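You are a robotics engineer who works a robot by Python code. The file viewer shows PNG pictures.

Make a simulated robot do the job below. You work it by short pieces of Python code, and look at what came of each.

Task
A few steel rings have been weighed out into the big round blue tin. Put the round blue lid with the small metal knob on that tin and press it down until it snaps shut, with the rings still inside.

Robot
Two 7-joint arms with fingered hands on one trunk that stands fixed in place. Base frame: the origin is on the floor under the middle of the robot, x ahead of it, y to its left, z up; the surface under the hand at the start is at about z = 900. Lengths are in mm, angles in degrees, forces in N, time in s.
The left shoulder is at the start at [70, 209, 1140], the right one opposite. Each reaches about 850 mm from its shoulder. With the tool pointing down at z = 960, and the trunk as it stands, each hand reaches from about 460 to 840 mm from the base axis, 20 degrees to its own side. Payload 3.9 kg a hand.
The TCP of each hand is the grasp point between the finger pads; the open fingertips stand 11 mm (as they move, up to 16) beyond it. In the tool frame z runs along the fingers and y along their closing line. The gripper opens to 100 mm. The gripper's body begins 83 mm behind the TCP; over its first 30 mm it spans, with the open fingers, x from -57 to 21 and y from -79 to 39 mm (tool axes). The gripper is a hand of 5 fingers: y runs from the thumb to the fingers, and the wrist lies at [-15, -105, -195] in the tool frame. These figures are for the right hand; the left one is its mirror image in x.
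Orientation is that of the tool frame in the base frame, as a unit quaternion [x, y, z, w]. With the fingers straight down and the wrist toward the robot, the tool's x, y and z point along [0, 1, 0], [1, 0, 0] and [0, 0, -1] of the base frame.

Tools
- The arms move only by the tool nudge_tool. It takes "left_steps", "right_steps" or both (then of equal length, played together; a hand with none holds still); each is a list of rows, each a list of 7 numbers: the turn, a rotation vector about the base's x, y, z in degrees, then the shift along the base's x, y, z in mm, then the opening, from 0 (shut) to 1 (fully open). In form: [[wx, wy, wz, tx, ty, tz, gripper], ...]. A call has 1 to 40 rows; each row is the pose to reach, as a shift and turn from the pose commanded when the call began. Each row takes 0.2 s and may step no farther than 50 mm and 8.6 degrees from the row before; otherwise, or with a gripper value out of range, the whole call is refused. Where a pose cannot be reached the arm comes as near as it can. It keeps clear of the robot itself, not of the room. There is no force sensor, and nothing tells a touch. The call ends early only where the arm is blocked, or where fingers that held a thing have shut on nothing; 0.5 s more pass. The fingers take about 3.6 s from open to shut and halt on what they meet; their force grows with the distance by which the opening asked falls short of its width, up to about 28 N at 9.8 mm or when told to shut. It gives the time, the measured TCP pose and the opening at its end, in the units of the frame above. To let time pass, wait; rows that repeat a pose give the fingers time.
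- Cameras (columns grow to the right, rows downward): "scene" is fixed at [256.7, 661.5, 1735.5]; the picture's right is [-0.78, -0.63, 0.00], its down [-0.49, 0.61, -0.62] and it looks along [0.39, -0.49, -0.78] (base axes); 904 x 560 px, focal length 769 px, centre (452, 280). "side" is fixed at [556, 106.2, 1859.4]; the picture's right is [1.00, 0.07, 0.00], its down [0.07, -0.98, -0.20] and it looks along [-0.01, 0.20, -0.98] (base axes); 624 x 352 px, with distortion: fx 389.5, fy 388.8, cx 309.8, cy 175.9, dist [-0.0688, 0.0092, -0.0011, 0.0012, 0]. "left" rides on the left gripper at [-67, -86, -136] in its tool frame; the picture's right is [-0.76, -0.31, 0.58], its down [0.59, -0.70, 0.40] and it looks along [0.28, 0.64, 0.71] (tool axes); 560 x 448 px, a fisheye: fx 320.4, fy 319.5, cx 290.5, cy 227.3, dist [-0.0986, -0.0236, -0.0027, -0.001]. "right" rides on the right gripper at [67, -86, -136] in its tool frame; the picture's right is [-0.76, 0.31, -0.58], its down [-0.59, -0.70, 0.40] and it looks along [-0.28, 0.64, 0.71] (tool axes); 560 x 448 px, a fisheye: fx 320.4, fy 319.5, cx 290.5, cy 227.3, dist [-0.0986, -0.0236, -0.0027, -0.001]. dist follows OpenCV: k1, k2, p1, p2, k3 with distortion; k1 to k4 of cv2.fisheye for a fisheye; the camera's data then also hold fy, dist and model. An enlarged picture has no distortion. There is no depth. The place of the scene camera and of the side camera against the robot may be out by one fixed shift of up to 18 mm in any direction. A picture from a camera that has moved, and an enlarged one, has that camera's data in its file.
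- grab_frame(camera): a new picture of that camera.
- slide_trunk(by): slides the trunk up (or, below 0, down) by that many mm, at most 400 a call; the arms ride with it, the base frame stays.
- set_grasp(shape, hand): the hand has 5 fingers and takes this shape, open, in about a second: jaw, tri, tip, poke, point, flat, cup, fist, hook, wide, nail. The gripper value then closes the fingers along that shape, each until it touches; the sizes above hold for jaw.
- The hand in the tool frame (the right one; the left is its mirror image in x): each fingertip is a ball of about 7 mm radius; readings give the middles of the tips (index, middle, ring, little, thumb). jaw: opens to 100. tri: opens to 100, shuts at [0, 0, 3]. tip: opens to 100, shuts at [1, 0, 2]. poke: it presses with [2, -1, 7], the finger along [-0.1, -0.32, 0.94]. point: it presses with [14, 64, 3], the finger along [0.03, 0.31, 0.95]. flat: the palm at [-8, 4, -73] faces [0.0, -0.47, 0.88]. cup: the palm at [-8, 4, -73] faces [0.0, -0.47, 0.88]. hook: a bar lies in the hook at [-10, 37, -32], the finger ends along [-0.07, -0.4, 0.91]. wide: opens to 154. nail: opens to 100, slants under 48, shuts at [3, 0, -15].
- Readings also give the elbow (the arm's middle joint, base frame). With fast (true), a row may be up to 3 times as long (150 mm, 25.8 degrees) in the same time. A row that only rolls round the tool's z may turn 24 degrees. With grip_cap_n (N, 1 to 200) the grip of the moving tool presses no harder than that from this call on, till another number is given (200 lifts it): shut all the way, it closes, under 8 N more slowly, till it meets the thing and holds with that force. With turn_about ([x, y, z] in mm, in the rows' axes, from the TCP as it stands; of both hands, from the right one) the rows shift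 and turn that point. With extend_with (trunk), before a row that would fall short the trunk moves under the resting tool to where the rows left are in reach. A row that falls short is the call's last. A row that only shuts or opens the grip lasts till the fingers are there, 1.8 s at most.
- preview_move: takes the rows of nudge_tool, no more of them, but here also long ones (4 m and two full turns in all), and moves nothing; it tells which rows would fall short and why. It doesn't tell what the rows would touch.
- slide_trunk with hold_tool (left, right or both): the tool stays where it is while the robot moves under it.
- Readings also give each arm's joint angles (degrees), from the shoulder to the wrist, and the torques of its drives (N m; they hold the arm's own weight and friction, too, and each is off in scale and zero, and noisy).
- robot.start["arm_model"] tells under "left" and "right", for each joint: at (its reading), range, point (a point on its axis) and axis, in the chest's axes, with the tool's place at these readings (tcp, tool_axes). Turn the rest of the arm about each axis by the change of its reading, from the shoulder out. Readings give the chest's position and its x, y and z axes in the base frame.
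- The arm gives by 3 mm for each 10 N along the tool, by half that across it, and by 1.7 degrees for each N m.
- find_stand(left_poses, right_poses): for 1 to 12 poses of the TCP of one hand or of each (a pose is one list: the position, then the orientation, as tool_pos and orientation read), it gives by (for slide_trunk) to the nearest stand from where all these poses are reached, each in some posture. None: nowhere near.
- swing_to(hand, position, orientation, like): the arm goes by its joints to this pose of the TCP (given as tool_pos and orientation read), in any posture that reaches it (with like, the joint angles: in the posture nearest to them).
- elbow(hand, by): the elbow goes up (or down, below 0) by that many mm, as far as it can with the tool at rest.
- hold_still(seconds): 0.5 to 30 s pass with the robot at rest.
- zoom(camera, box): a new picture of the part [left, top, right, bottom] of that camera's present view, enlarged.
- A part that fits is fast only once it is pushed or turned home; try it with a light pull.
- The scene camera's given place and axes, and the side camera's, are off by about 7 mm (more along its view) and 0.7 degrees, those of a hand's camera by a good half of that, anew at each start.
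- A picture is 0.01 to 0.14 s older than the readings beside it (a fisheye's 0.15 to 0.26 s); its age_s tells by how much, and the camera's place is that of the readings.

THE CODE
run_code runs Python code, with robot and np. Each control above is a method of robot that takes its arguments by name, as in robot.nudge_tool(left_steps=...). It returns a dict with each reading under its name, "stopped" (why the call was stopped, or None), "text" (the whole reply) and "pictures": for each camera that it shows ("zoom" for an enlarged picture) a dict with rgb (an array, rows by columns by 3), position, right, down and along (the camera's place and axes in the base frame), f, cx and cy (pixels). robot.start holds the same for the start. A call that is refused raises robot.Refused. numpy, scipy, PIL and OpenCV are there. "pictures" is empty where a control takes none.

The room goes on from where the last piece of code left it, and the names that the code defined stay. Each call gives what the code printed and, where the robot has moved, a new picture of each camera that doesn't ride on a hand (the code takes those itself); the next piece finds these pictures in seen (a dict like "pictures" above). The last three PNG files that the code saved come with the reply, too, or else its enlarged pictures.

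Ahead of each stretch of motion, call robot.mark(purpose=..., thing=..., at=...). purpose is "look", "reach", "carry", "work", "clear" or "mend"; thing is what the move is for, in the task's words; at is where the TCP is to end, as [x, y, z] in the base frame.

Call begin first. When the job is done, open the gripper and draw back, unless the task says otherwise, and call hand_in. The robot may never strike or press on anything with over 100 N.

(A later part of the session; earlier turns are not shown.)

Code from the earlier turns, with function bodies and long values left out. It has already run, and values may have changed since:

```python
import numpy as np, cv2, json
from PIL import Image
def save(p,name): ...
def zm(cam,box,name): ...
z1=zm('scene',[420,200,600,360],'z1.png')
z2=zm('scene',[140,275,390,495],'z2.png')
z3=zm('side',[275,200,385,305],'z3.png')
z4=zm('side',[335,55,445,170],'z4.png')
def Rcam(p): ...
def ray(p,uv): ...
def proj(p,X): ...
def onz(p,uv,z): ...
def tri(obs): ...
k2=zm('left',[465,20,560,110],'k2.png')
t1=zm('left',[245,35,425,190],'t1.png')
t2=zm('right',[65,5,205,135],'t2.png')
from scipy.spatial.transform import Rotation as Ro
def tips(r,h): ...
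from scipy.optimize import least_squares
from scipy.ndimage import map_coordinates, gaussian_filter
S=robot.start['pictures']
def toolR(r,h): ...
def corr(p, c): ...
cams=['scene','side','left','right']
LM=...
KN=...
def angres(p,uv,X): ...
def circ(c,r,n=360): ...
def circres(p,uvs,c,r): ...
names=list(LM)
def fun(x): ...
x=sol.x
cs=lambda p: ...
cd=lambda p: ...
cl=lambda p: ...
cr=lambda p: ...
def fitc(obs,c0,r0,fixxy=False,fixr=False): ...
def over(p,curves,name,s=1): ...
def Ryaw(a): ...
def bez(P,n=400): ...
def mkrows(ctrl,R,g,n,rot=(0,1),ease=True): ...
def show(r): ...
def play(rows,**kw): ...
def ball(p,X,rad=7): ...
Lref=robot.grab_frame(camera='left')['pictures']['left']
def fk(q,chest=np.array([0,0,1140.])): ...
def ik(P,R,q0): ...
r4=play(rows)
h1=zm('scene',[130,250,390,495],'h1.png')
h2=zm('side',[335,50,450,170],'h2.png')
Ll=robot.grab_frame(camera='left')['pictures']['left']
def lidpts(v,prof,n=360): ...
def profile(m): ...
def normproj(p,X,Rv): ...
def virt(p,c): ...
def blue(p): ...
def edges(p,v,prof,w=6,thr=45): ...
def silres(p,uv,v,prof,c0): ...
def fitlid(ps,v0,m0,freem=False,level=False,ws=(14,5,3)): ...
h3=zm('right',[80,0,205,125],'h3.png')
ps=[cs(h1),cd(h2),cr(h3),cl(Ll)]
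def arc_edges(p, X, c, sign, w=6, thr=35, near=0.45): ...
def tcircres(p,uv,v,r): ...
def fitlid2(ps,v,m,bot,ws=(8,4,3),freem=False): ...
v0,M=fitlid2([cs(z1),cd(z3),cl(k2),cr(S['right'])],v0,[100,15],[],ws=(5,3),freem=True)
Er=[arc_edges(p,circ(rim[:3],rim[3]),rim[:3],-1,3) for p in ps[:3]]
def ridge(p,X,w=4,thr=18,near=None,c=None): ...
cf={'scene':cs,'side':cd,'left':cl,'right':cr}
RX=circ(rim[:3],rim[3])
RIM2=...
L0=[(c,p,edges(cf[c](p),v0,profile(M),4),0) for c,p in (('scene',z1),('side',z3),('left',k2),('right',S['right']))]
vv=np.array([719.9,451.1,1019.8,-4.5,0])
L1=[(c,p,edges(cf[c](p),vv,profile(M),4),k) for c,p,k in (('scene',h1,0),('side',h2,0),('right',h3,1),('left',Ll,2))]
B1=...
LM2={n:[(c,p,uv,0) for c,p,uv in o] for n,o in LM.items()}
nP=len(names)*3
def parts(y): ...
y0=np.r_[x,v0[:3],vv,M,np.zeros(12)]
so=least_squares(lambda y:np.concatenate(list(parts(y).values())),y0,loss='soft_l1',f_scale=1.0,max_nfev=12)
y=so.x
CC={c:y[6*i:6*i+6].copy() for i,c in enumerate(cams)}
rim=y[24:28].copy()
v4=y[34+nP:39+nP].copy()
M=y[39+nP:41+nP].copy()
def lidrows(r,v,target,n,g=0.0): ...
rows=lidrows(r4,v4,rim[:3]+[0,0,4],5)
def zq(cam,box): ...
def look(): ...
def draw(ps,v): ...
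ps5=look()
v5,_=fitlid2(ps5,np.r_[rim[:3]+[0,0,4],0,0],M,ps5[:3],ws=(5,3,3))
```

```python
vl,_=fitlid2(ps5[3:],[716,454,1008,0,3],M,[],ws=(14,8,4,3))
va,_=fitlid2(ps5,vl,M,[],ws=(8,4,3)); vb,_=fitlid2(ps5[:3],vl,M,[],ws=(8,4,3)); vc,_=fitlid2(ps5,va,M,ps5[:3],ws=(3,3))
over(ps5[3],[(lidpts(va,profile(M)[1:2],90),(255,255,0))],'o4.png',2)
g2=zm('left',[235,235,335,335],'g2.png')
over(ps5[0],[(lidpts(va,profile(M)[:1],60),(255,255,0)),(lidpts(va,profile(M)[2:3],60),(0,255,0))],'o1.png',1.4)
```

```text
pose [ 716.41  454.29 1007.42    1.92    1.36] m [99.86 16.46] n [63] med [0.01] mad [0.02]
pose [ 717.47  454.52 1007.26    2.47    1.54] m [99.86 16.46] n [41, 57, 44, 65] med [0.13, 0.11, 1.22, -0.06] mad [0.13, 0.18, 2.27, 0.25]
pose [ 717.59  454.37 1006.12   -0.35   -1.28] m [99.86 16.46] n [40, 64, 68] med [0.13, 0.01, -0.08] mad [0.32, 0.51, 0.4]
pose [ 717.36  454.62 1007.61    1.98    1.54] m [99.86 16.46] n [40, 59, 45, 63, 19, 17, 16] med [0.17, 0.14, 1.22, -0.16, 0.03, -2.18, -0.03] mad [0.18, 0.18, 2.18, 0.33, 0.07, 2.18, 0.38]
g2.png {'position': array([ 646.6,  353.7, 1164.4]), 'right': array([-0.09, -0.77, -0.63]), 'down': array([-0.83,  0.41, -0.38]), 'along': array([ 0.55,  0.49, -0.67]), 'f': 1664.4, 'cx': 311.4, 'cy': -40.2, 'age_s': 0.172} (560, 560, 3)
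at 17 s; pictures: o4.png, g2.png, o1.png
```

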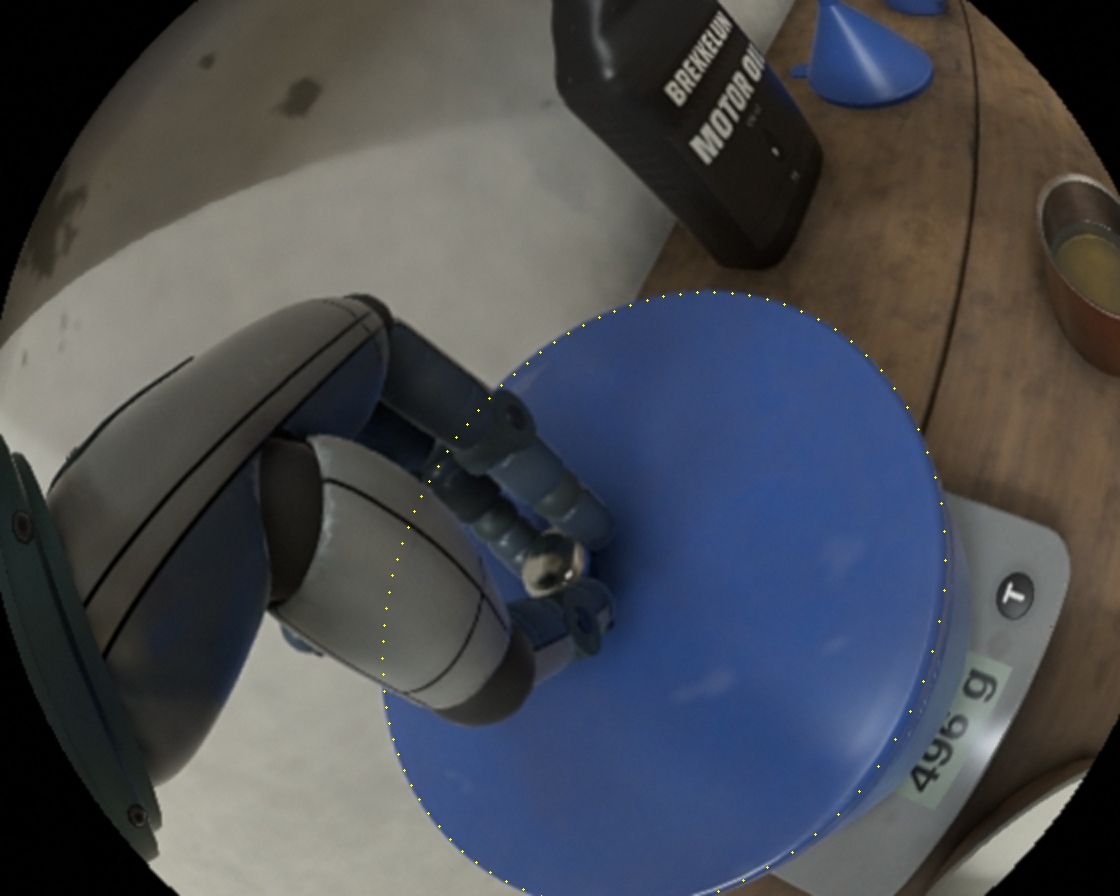

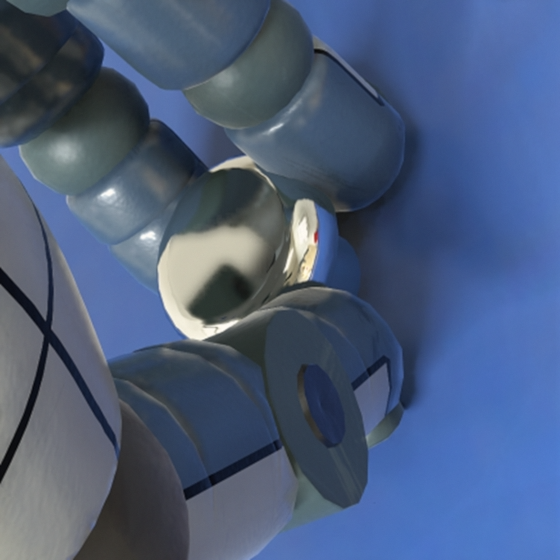

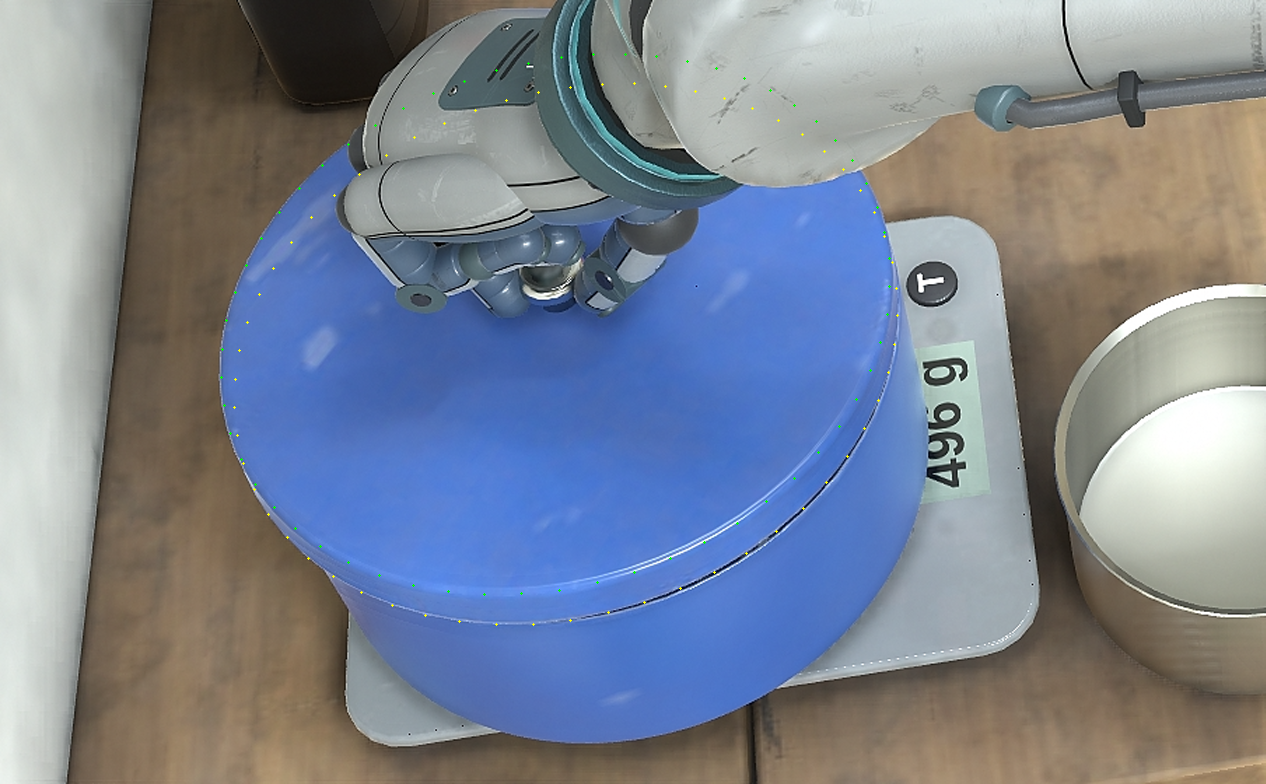

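```python
rows=[[0,0,0,0,-1.5,0,0],[0,0,0,0,-3.4,0,0],[0,0,0,0,-3.4,-1.5,0]]
r6=play(rows,grip_cap_n=12)
ps6=look()
def fitall(ps,vinit):
    vl,_=fitlid2(ps[3:],vinit,M,[],ws=(14,8,4,3))
    va,_=fitlid2([ps[0],ps[1],ps[3]],vl,M,[],ws=(8,4,3)); return va
v6=fitall(ps6,[717,451,1006,2,1.5]); print(rim)
draw(ps6,v6)
```

```text
stopped None
time 17.9
left_tool_pos [714.0, 446.9, 1035.5]
left_orientation [0.609, 0.792, 0.032, -0.022]
left_grip_width 15.2
left_fingertips [[-8.9, 11.5, 3.0], [9.7, 13.6, 4.6], [22.5, -19.9, -54.9], [31.4, -16.7, -63.3], [2.2, -12.8, 1.8]]
left_joint angles [120.0, 0.0, -47.6, 54.1, -137.2, 50.5, 135.0]
left_joint torques [19.12, -3.13, -4.31, -8.17, 0.05, -0.47, -0.04]
left_elbow [327.9, 232.0, 1266.1]
chest position [-0.8, -0.0, 1138.7]
cmd [ 715.11  446.15 1035.17] err [-1.11  0.75  0.33] rot err [ 0.24  0.22 -0.11]
pose [ 717.3   448.71 1005.32   -1.27   -1.39] m [99.86 16.46] n [67] med [-0.0] mad [0.17]
pose [ 717.93  448.81 1005.13   -0.75   -1.41] m [99.86 16.46] n [40, 51, 69] med [0.24, 0.18, -0.1] mad [0.25, 0.2, 0.25]
[ 717.13  451.27 1002.87   97.43]
at 18 s; pictures: scene, side, o1.png, o2.png, o3.png
```

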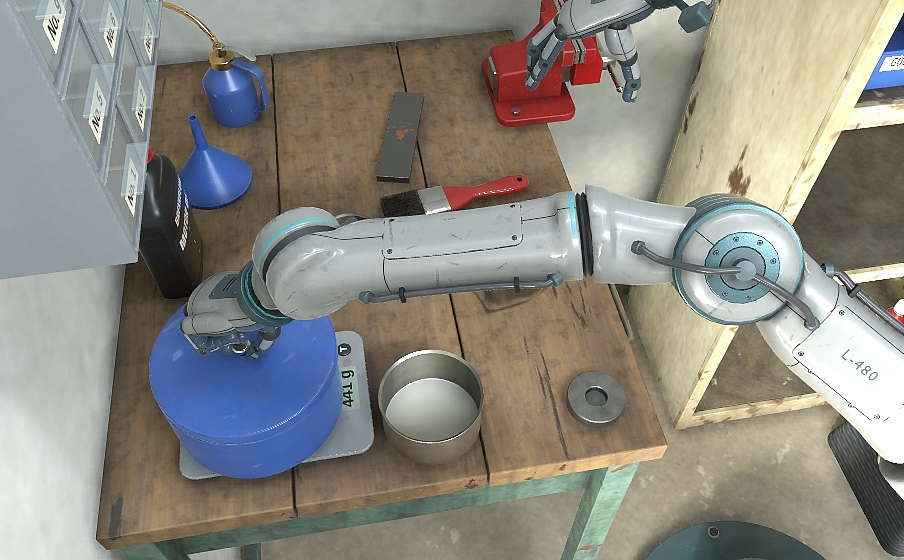

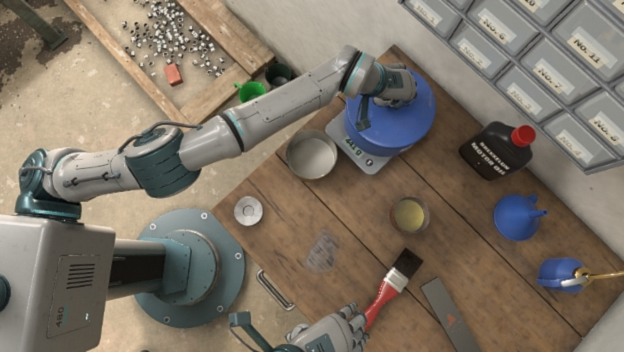

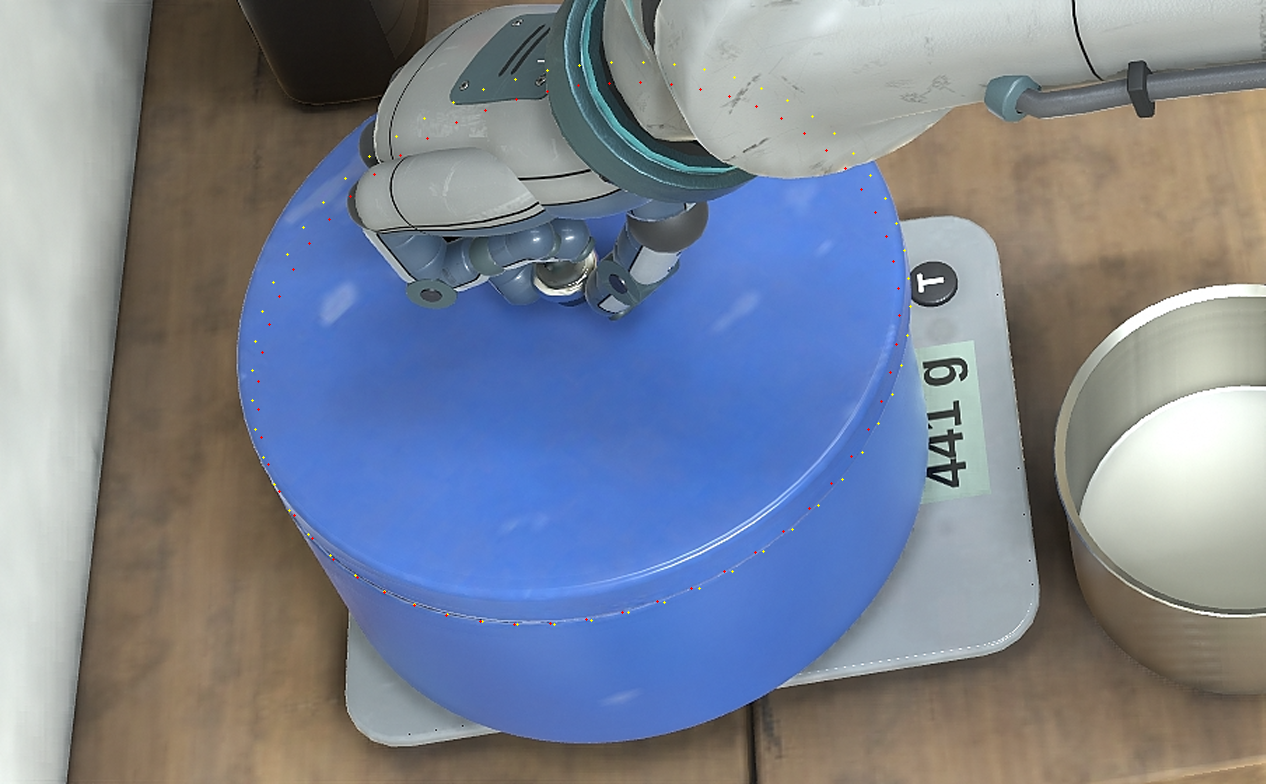

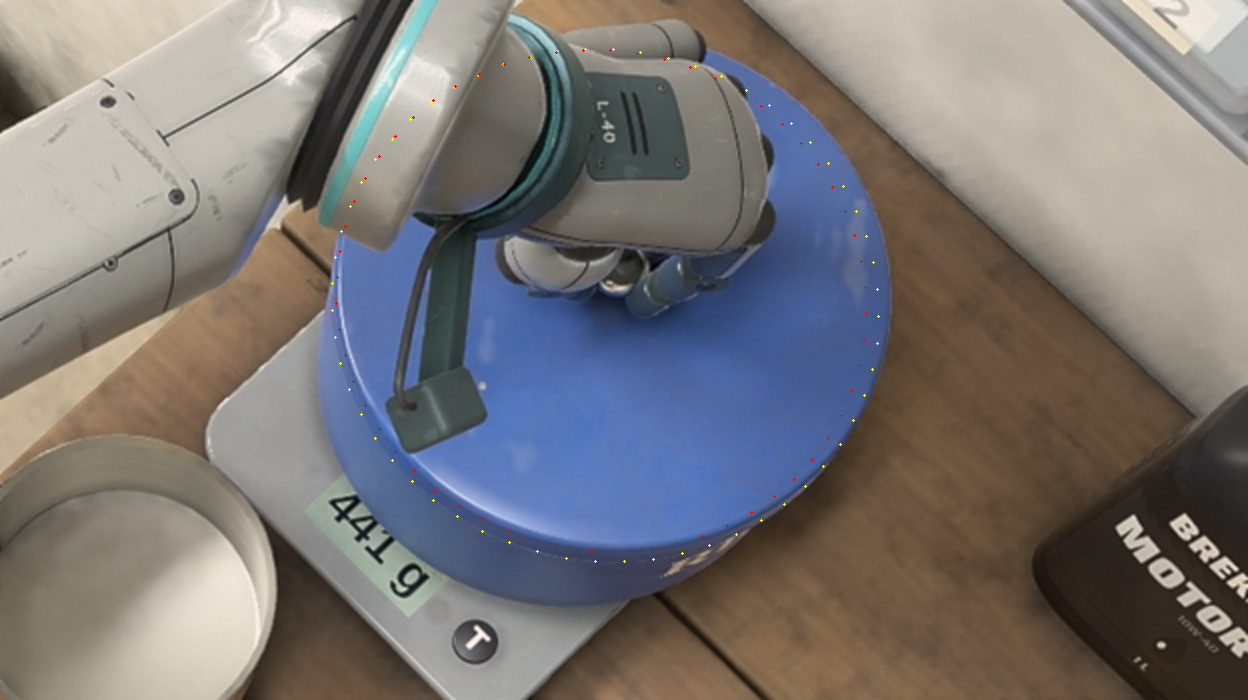

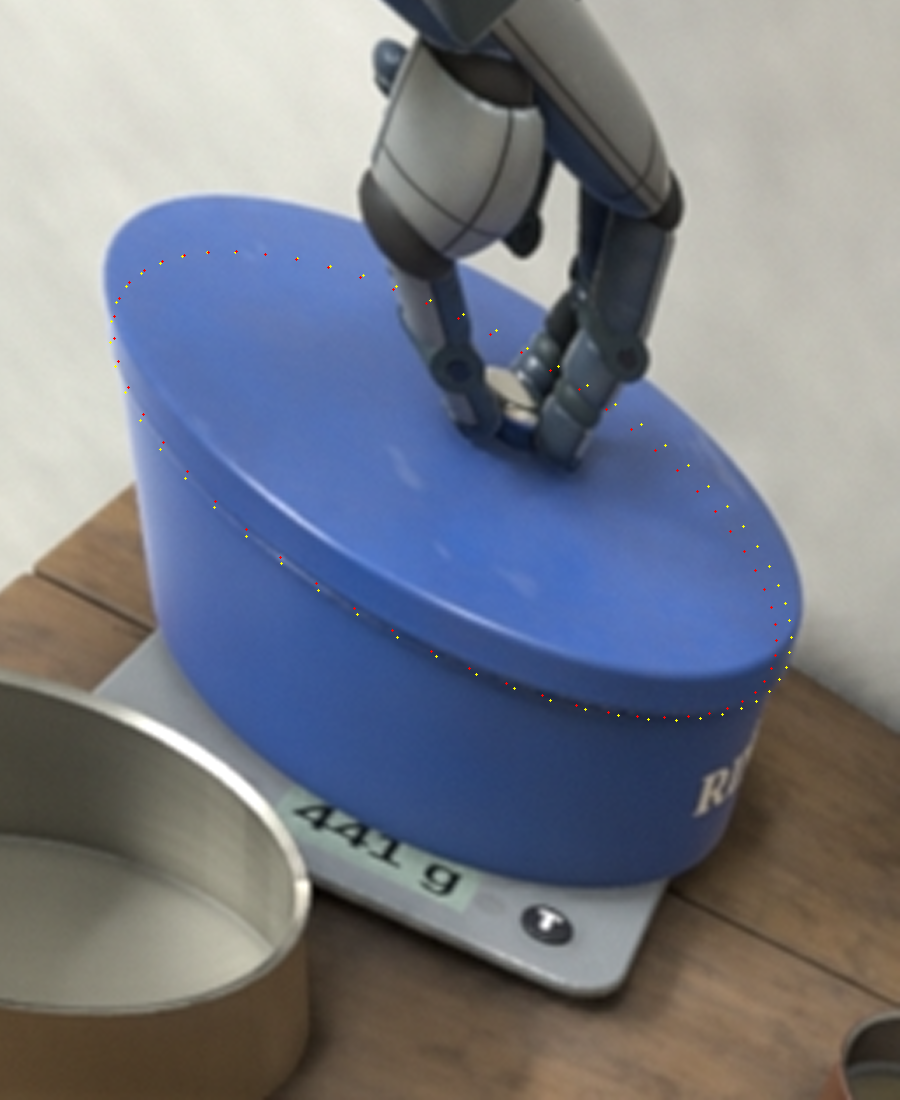

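```python
rows=[[0,0,0,-0.5,1.7,0,0],[0,0,0,-0.8,2.7,-0.3,0],[0,0,0,-0.8,2.7,-2.0,0],[0,0,0,-0.8,2.7,-4.5,0]]
r7=play(rows)
ps7=look(); v7=fitall(ps7,[717,451,1002,0,0]); print(rim)
draw(ps7,None)
```

```text
stopped None
time 19.2
left_tool_pos [713.5, 449.4, 1029.6]
left_orientation [0.609, 0.792, 0.031, -0.021]
left_grip_width 14.7
left_fingertips [[-9.1, 10.8, 2.7], [9.0, 14.8, 4.1], [22.5, -19.9, -54.9], [31.4, -16.7, -63.3], [1.2, -13.6, 3.0]]
left_joint angles [119.8, 0.3, -47.4, 54.3, -136.7, 50.0, 134.5]
left_joint torques [19.41, -2.55, -4.32, -7.97, 0.08, -0.55, 0.02]
left_elbow [328.1, 229.4, 1265.7]
chest position [-0.7, 0.2, 1138.7]
cmd [ 714.31  448.85 1030.67] err [-0.81  0.55 -1.07] rot err [ 0.08  0.2  -0.11]
pose [717.66 452.67 999.71  -0.61  -2.87] m [99.86 16.46] n [65] med [0.01] mad [0.05]
pose [717.68 451.45 999.51   0.39  -2.9 ] m [99.86 16.46] n [43, 54, 65] med [0.11, 0.04, -0.0] mad [0.31, 0.46, 0.19]
[ 717.13  451.27 1002.87   97.43]
at 19 s; pictures: scene, side, o1.png, o2.png, o3.png
```

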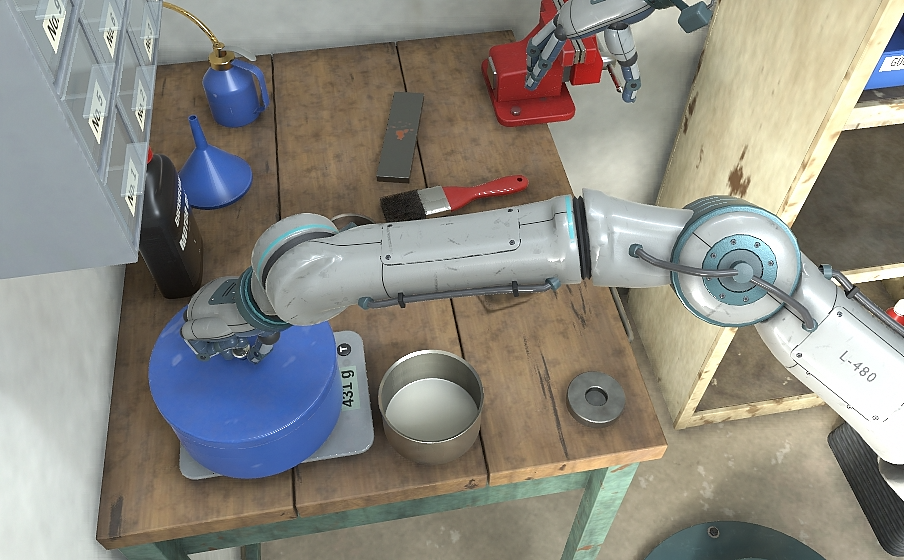

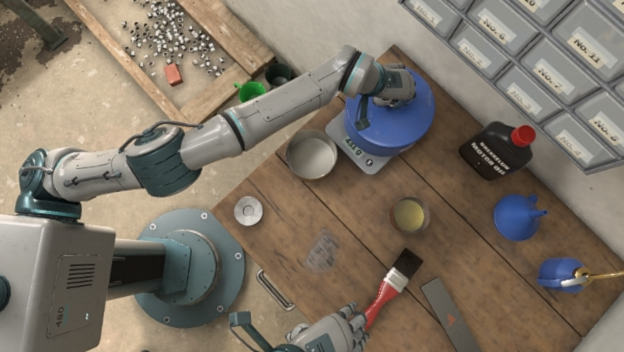

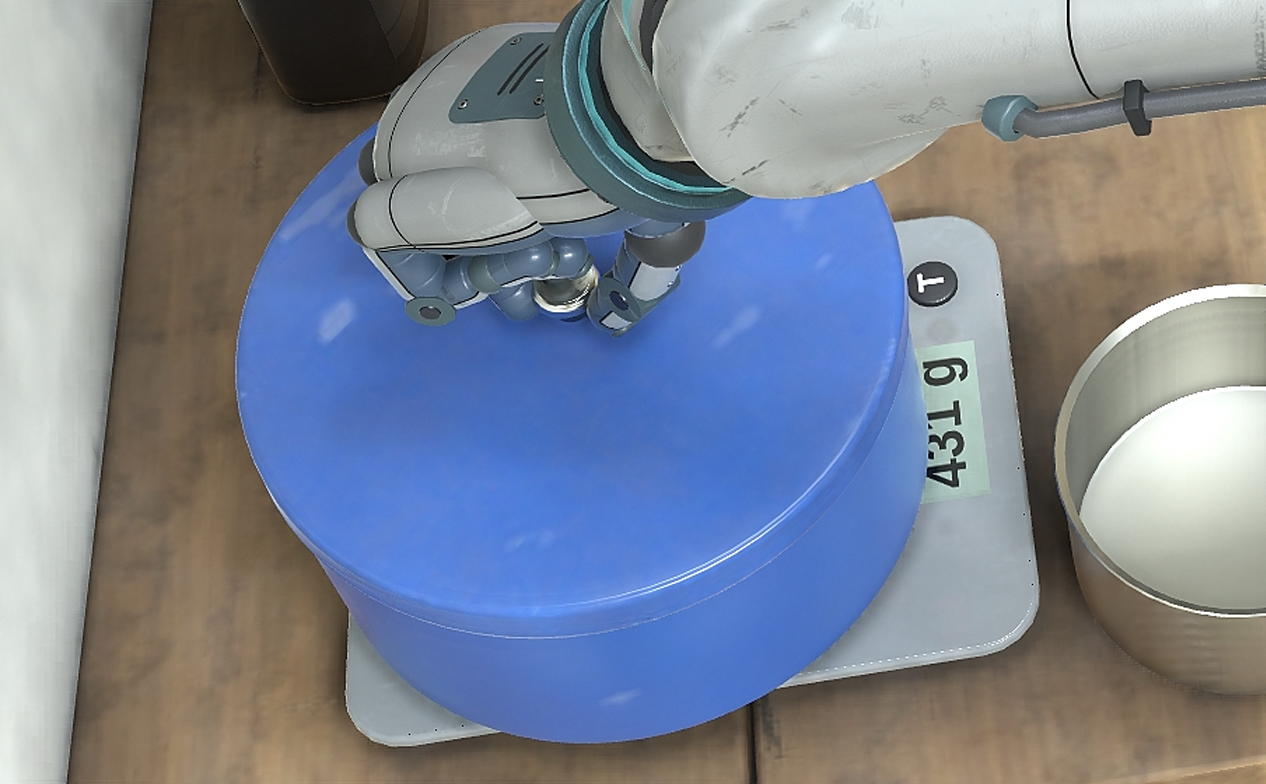

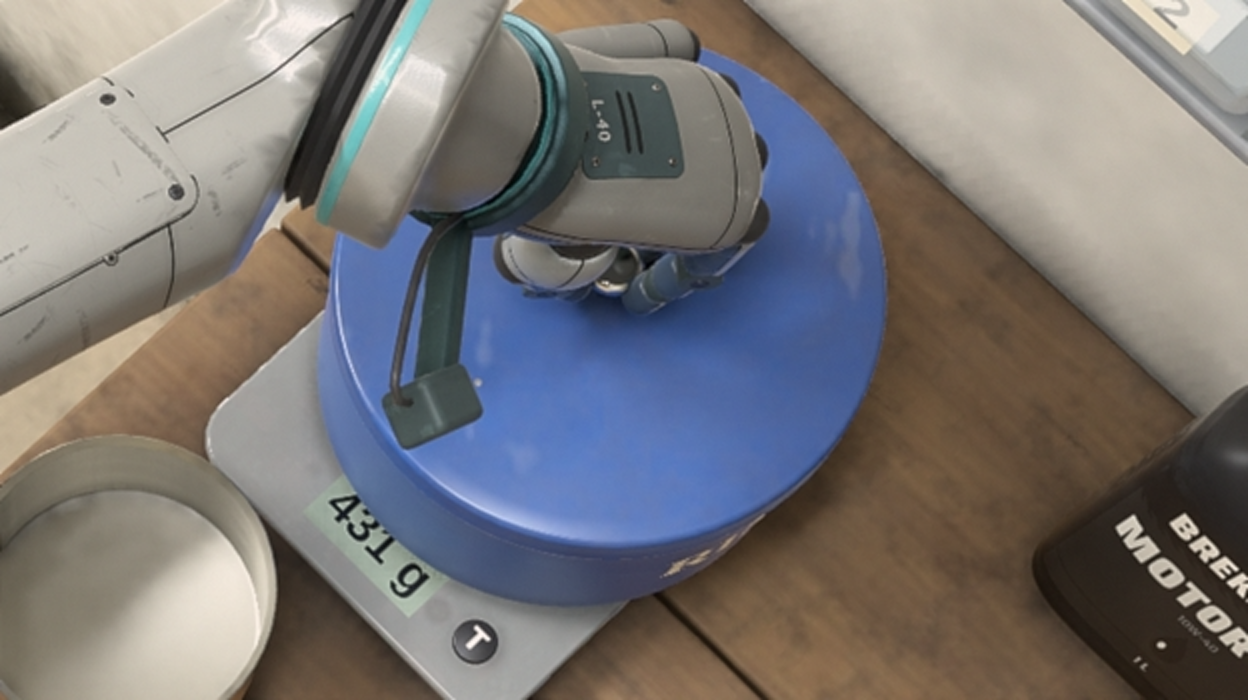

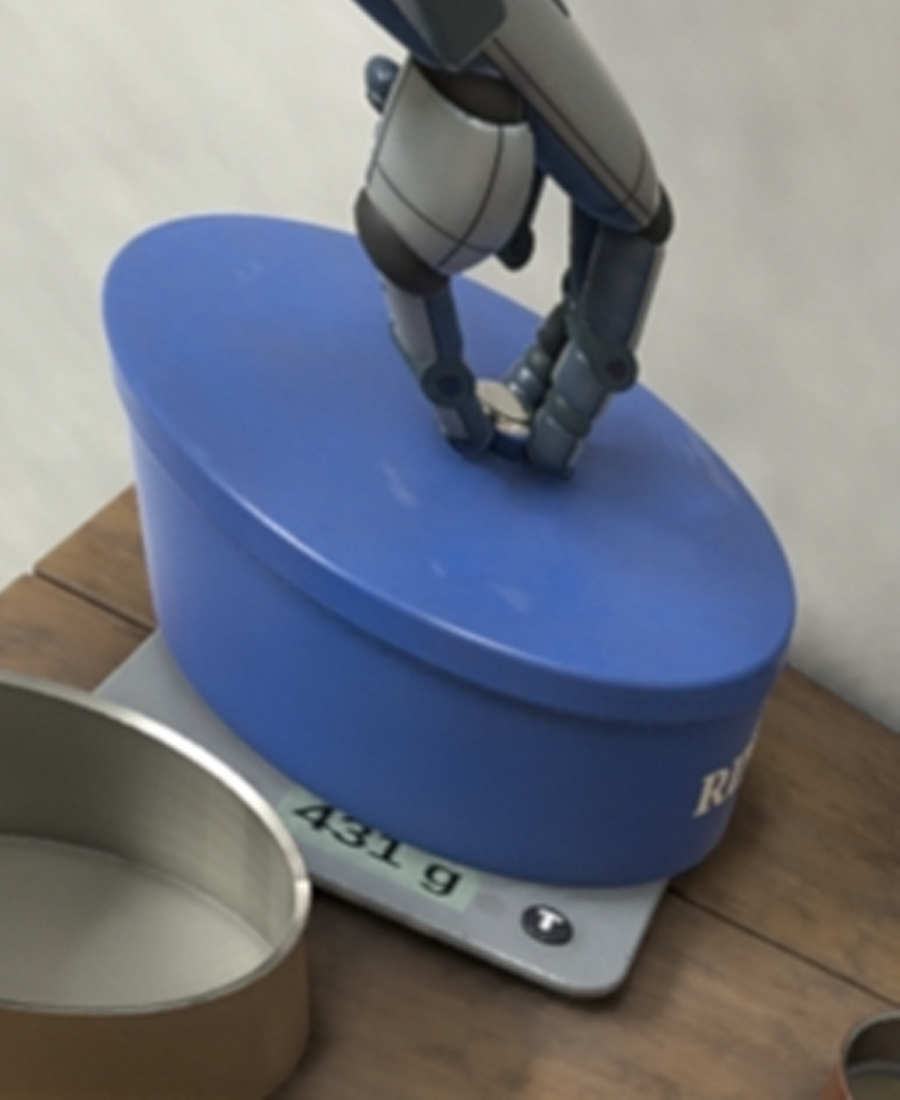

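```python
robot.mark(purpose='work',thing='round blue lid on the big round blue tin',at=[714.5,449.4,1016.0])
rows=[[0,0,0,0,0,-3,0],[0,0.6,0,0.3,0,-6,0],[0,1.4,0,0.6,0,-9,0],[0,2,0,0.8,0,-12,0],[0,2,0,0.8,0,-14.5,0]]
r8=play(rows)
ps8=look(); v8=fitall(ps8,[717,451,990,0,0]); print(rim)
draw(ps8,None)
```

```text
stopped None
time 20.4
left_tool_pos [714.6, 448.8, 1019.1]
left_orientation [0.609, 0.792, 0.022, -0.033]
left_grip_width 16.8
left_fingertips [[-8.7, 11.7, 2.6], [9.0, 14.8, 4.1], [22.5, -19.9, -54.9], [31.4, -16.7, -63.3], [1.2, -13.6, 3.0]]
left_joint angles [117.4, 0.8, -48.4, 51.6, -137.9, 52.0, 135.7]
left_joint torques [15.7, -2.06, -2.98, -6.06, 0.14, 0.05, 0.06]
left_elbow [334.3, 235.5, 1255.8]
chest position [-0.3, -0.5, 1140.0]
cmd [ 715.11  448.85 1016.17] err [-0.51 -0.05  2.93] rot err [ 0.09 -0.08 -0.05]
pose [716.43 451.33 990.1   -0.06  -0.03] m [99.86 16.46] n [64] med [-0.0] mad [0.12]
pose [716.46 450.65 990.06   0.32   0.11] m [99.86 16.46] n [43, 65, 63] med [-0.02, -0.02, -0.06] mad [0.28, 0.52, 0.18]
[ 717.13  451.27 1002.87   97.43]
at 20 s; pictures: scene, side, o1.png, o2.png, o3.png
```

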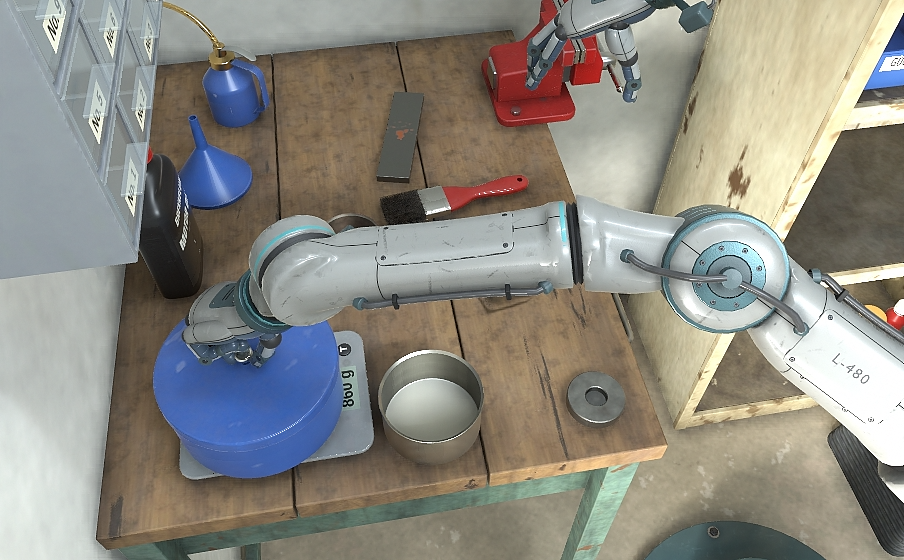

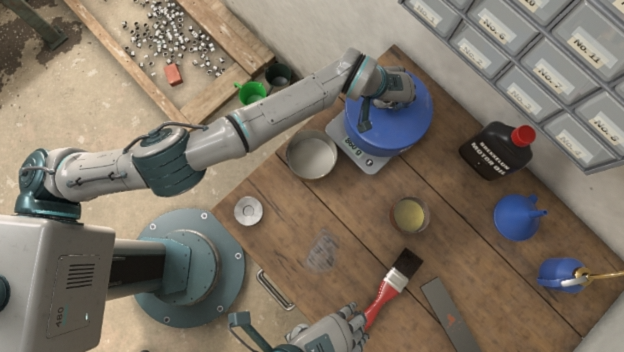

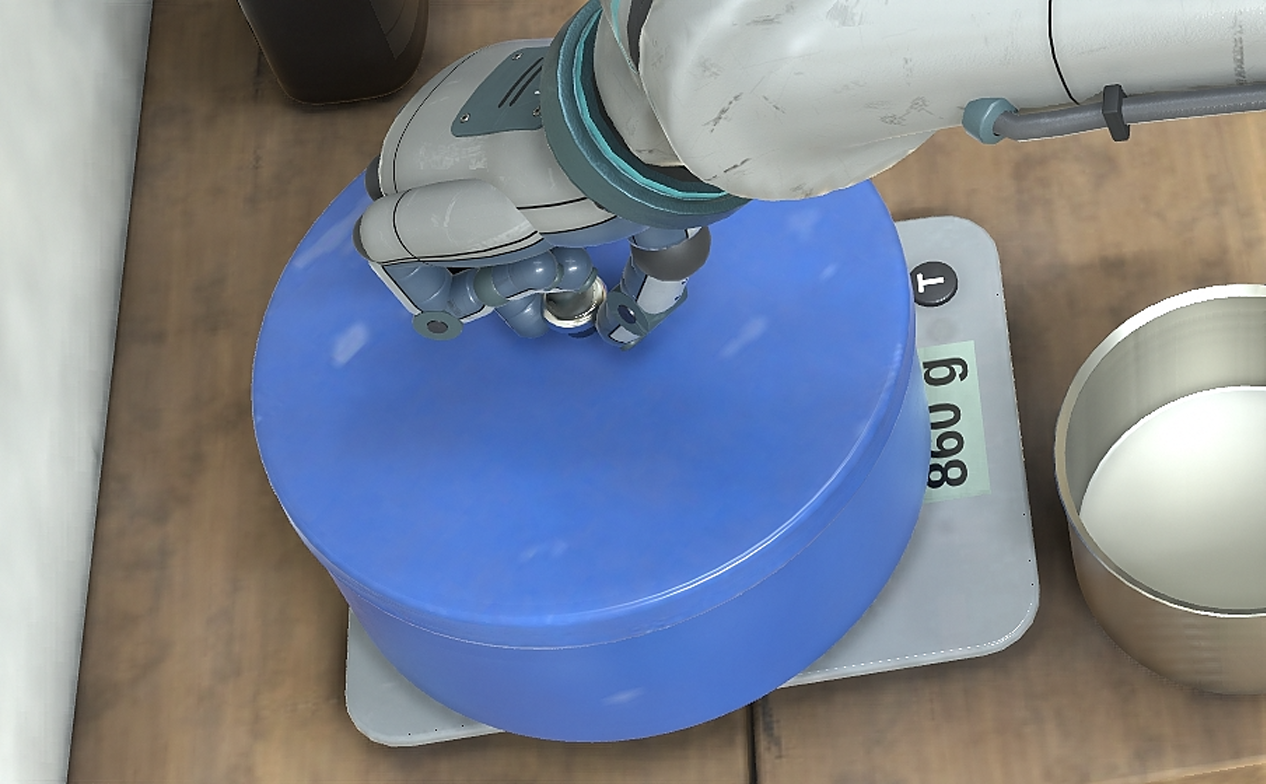

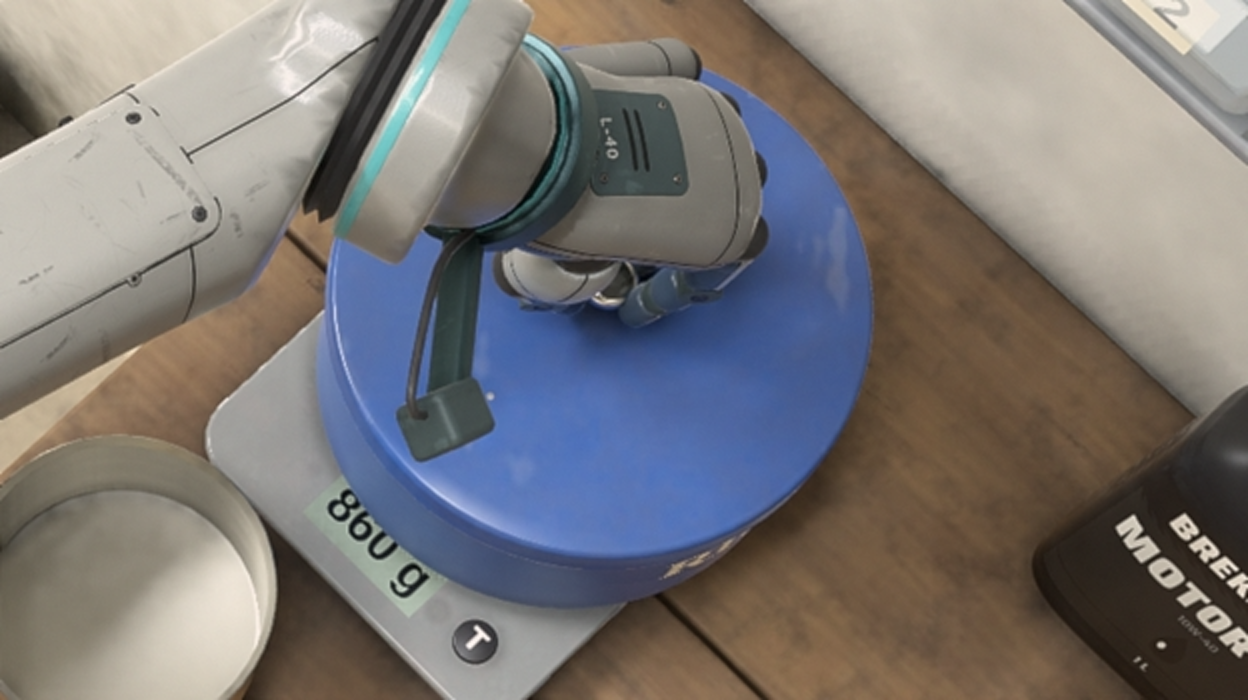

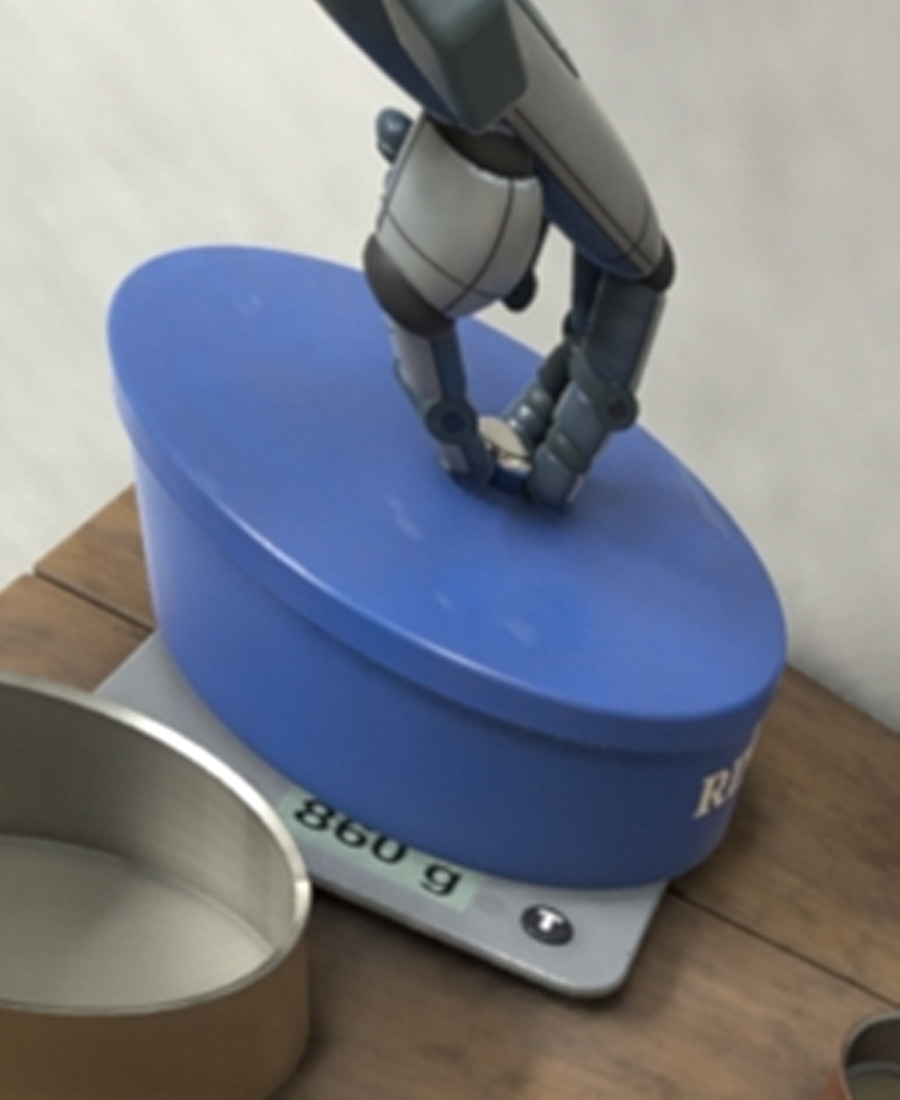

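```python
rows=[[0,0,0,0,0,-d,0] for d in (2.5,5,7.5,10,12)]
r9=play(rows)
def force(r,ref=r7):
    p,_,pts,axs=fk(r['left_joint angles']); J=np.cross(axs,(p-pts)/1000)
    return np.linalg.lstsq(J,-(np.array(r['left_joint torques'])-ref['left_joint torques']),rcond=None)[0]
print('force',force(r8),force(r9))
ps9=look(); v9=fitall(ps9,[717,451,989,0,0])
draw(ps9,None)
```

```text
stopped None
time 21.9
left_tool_pos [713.3, 448.6, 1018.5]
left_orientation [0.61, 0.792, 0.027, -0.031]
left_grip_width 18.2
left_fingertips [[-8.7, 11.7, 2.6], [9.0, 14.8, 4.1], [22.5, -19.9, -54.9], [31.4, -16.7, -63.3], [0.8, -12.0, 1.5]]
left_joint angles [116.9, 0.9, -48.3, 51.5, -137.0, 51.2, 135.6]
left_joint torques [6.53, -1.32, 0.98, -1.37, -0.35, 1.3, -0.06]
left_elbow [334.8, 235.1, 1251.7]
chest position [-1.8, -1.5, 1139.1]
cmd [ 715.11  448.85 1004.17] err [-1.81 -0.25 14.33] rot err [ 0.4  -0.61 -0.16]
force [0.47 0.62 5.68] [ 1.65  2.85 19.84]
pose [716.77 451.88 988.09  -0.27  -0.15] m [99.86 16.46] n [66] med [-0.01] mad [0.09]
pose [716.25 451.66 988.25  -0.63  -0.24] m [99.86 16.46] n [40, 63, 66] med [-0.15, 0.22, -0.04] mad [1.05, 0.57, 0.19]
at 22 s; pictures: scene, side, o1.png, o2.png, o3.png
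```

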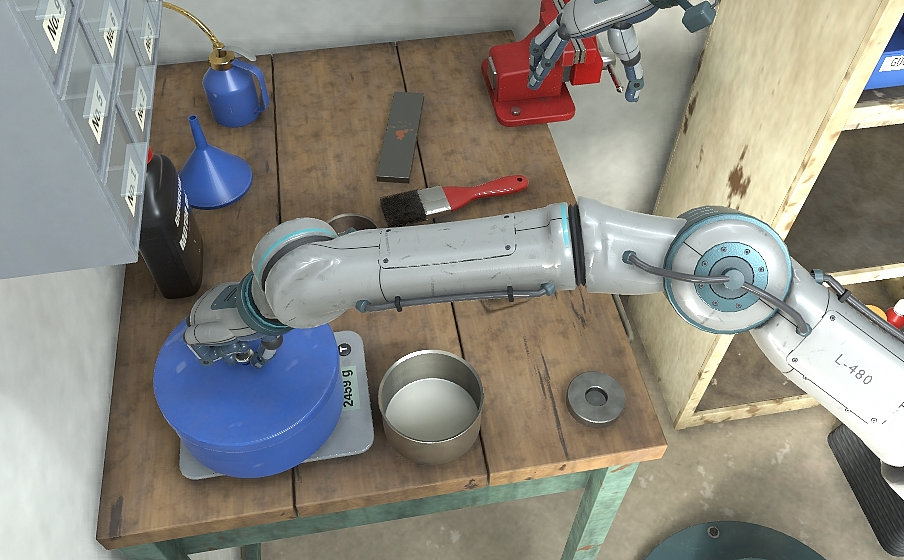

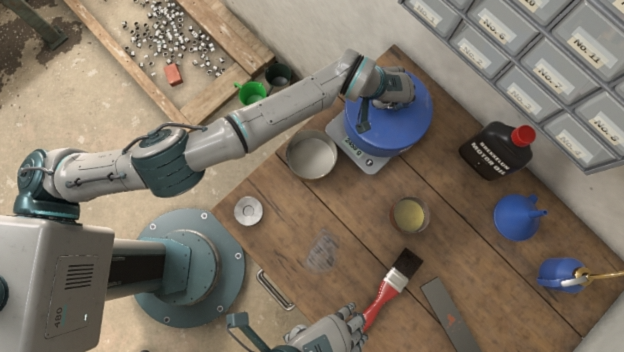

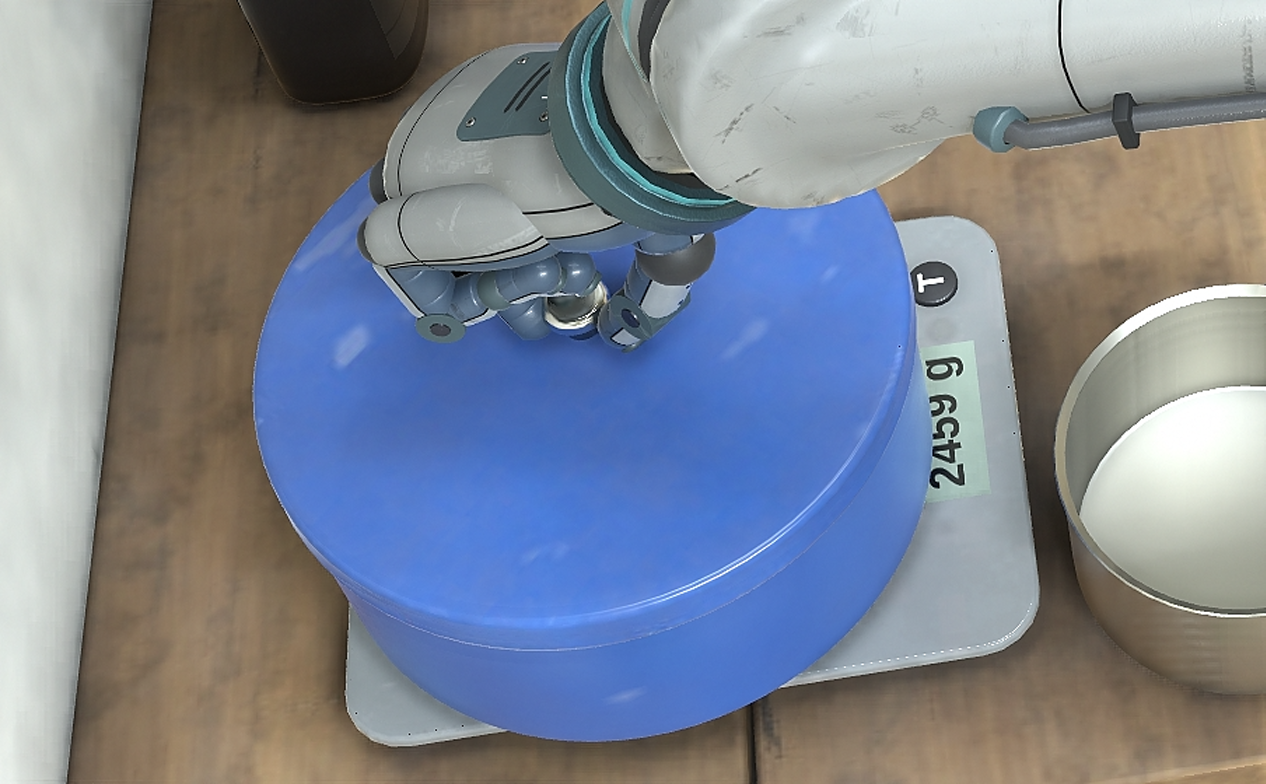

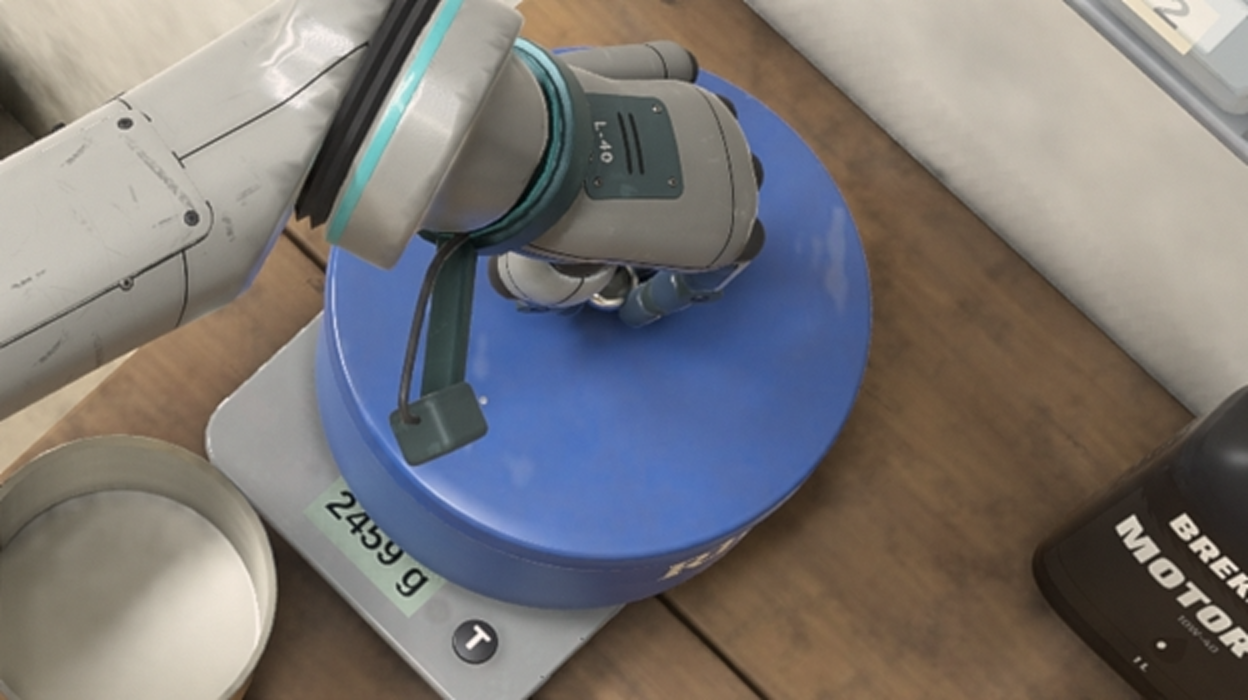

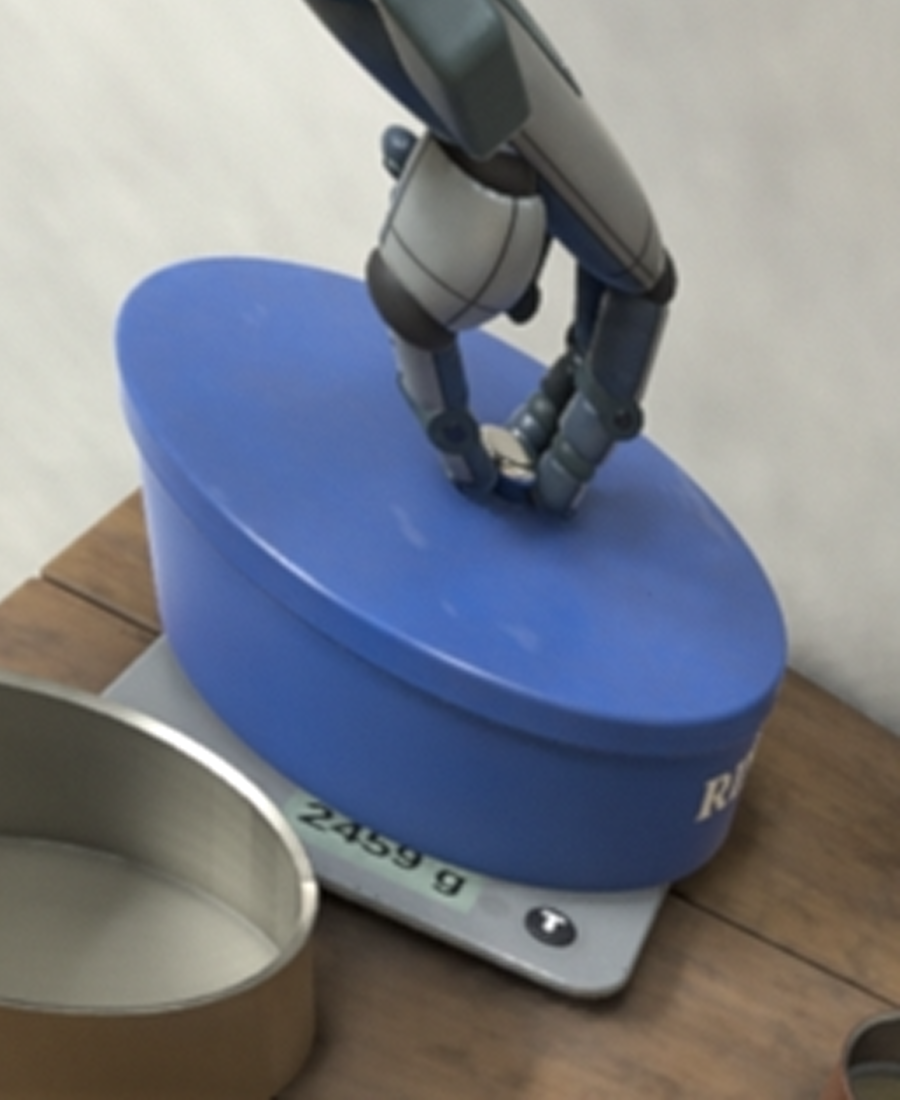

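```python
def levelz(ps,v):
    E=[edges(p,v,profile(M),4) for p in ps[:2]]
    out=[]
    for p,e in zip(ps,E):
        P=onz(p,e,v[2]+15); d=p['position'][:2]-v[:2]; d/=np.linalg.norm(d); k=((P[:,:2]-v[:2])@d)<0; out.append(e[k])
    so=least_squares(lambda y:np.concatenate([silres(p,e,np.r_[y,0,0],profile(M),v[:3]) for p,e in zip(ps,out)]),v[:3],loss='cauchy',f_scale=.4); return so.x
vz=np.array([716.5,451,989.5,0,0])
print(levelz(ps8,vz),levelz(ps9,vz))
rows=[[0,0,0,0.08*d,0.05*d,-d,0] for d in (3,6,9,12)]
r10=play(rows); print('force',force(r10))
ps10=look(); print(levelz(ps10,vz)); draw(ps10,None)
```

```text
[716.93 450.02 989.8 ] [716.79 449.96 988.72]
stopped None
time 22.8
left_tool_pos [713.3, 448.6, 1018.3]
left_orientation [0.608, 0.793, 0.031, -0.028]
left_grip_width 18.9
left_fingertips [[-8.7, 11.7, 2.6], [9.4, 14.2, 2.5], [22.5, -19.9, -54.9], [31.4, -16.7, -63.3], [0.8, -12.0, 1.5]]
left_joint angles [116.6, 0.9, -48.3, 51.5, -136.2, 50.2, 135.5]
left_joint torques [-1.74, -0.47, 4.41, 3.38, -0.78, 2.1, -0.3]
left_elbow [337.6, 234.9, 1249.2]
chest position [-6.1, -2.9, 1139.6]
cmd [716.07 449.45 992.17] err [-2.77 -0.85 26.13] rot err [ 0.56 -1.17  0.07]
force [ 3.23  4.43 32.56]
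[716.77 449.96 988.56]
at 23 s; pictures: scene, side, o1.png, o2.png, o3.png
```

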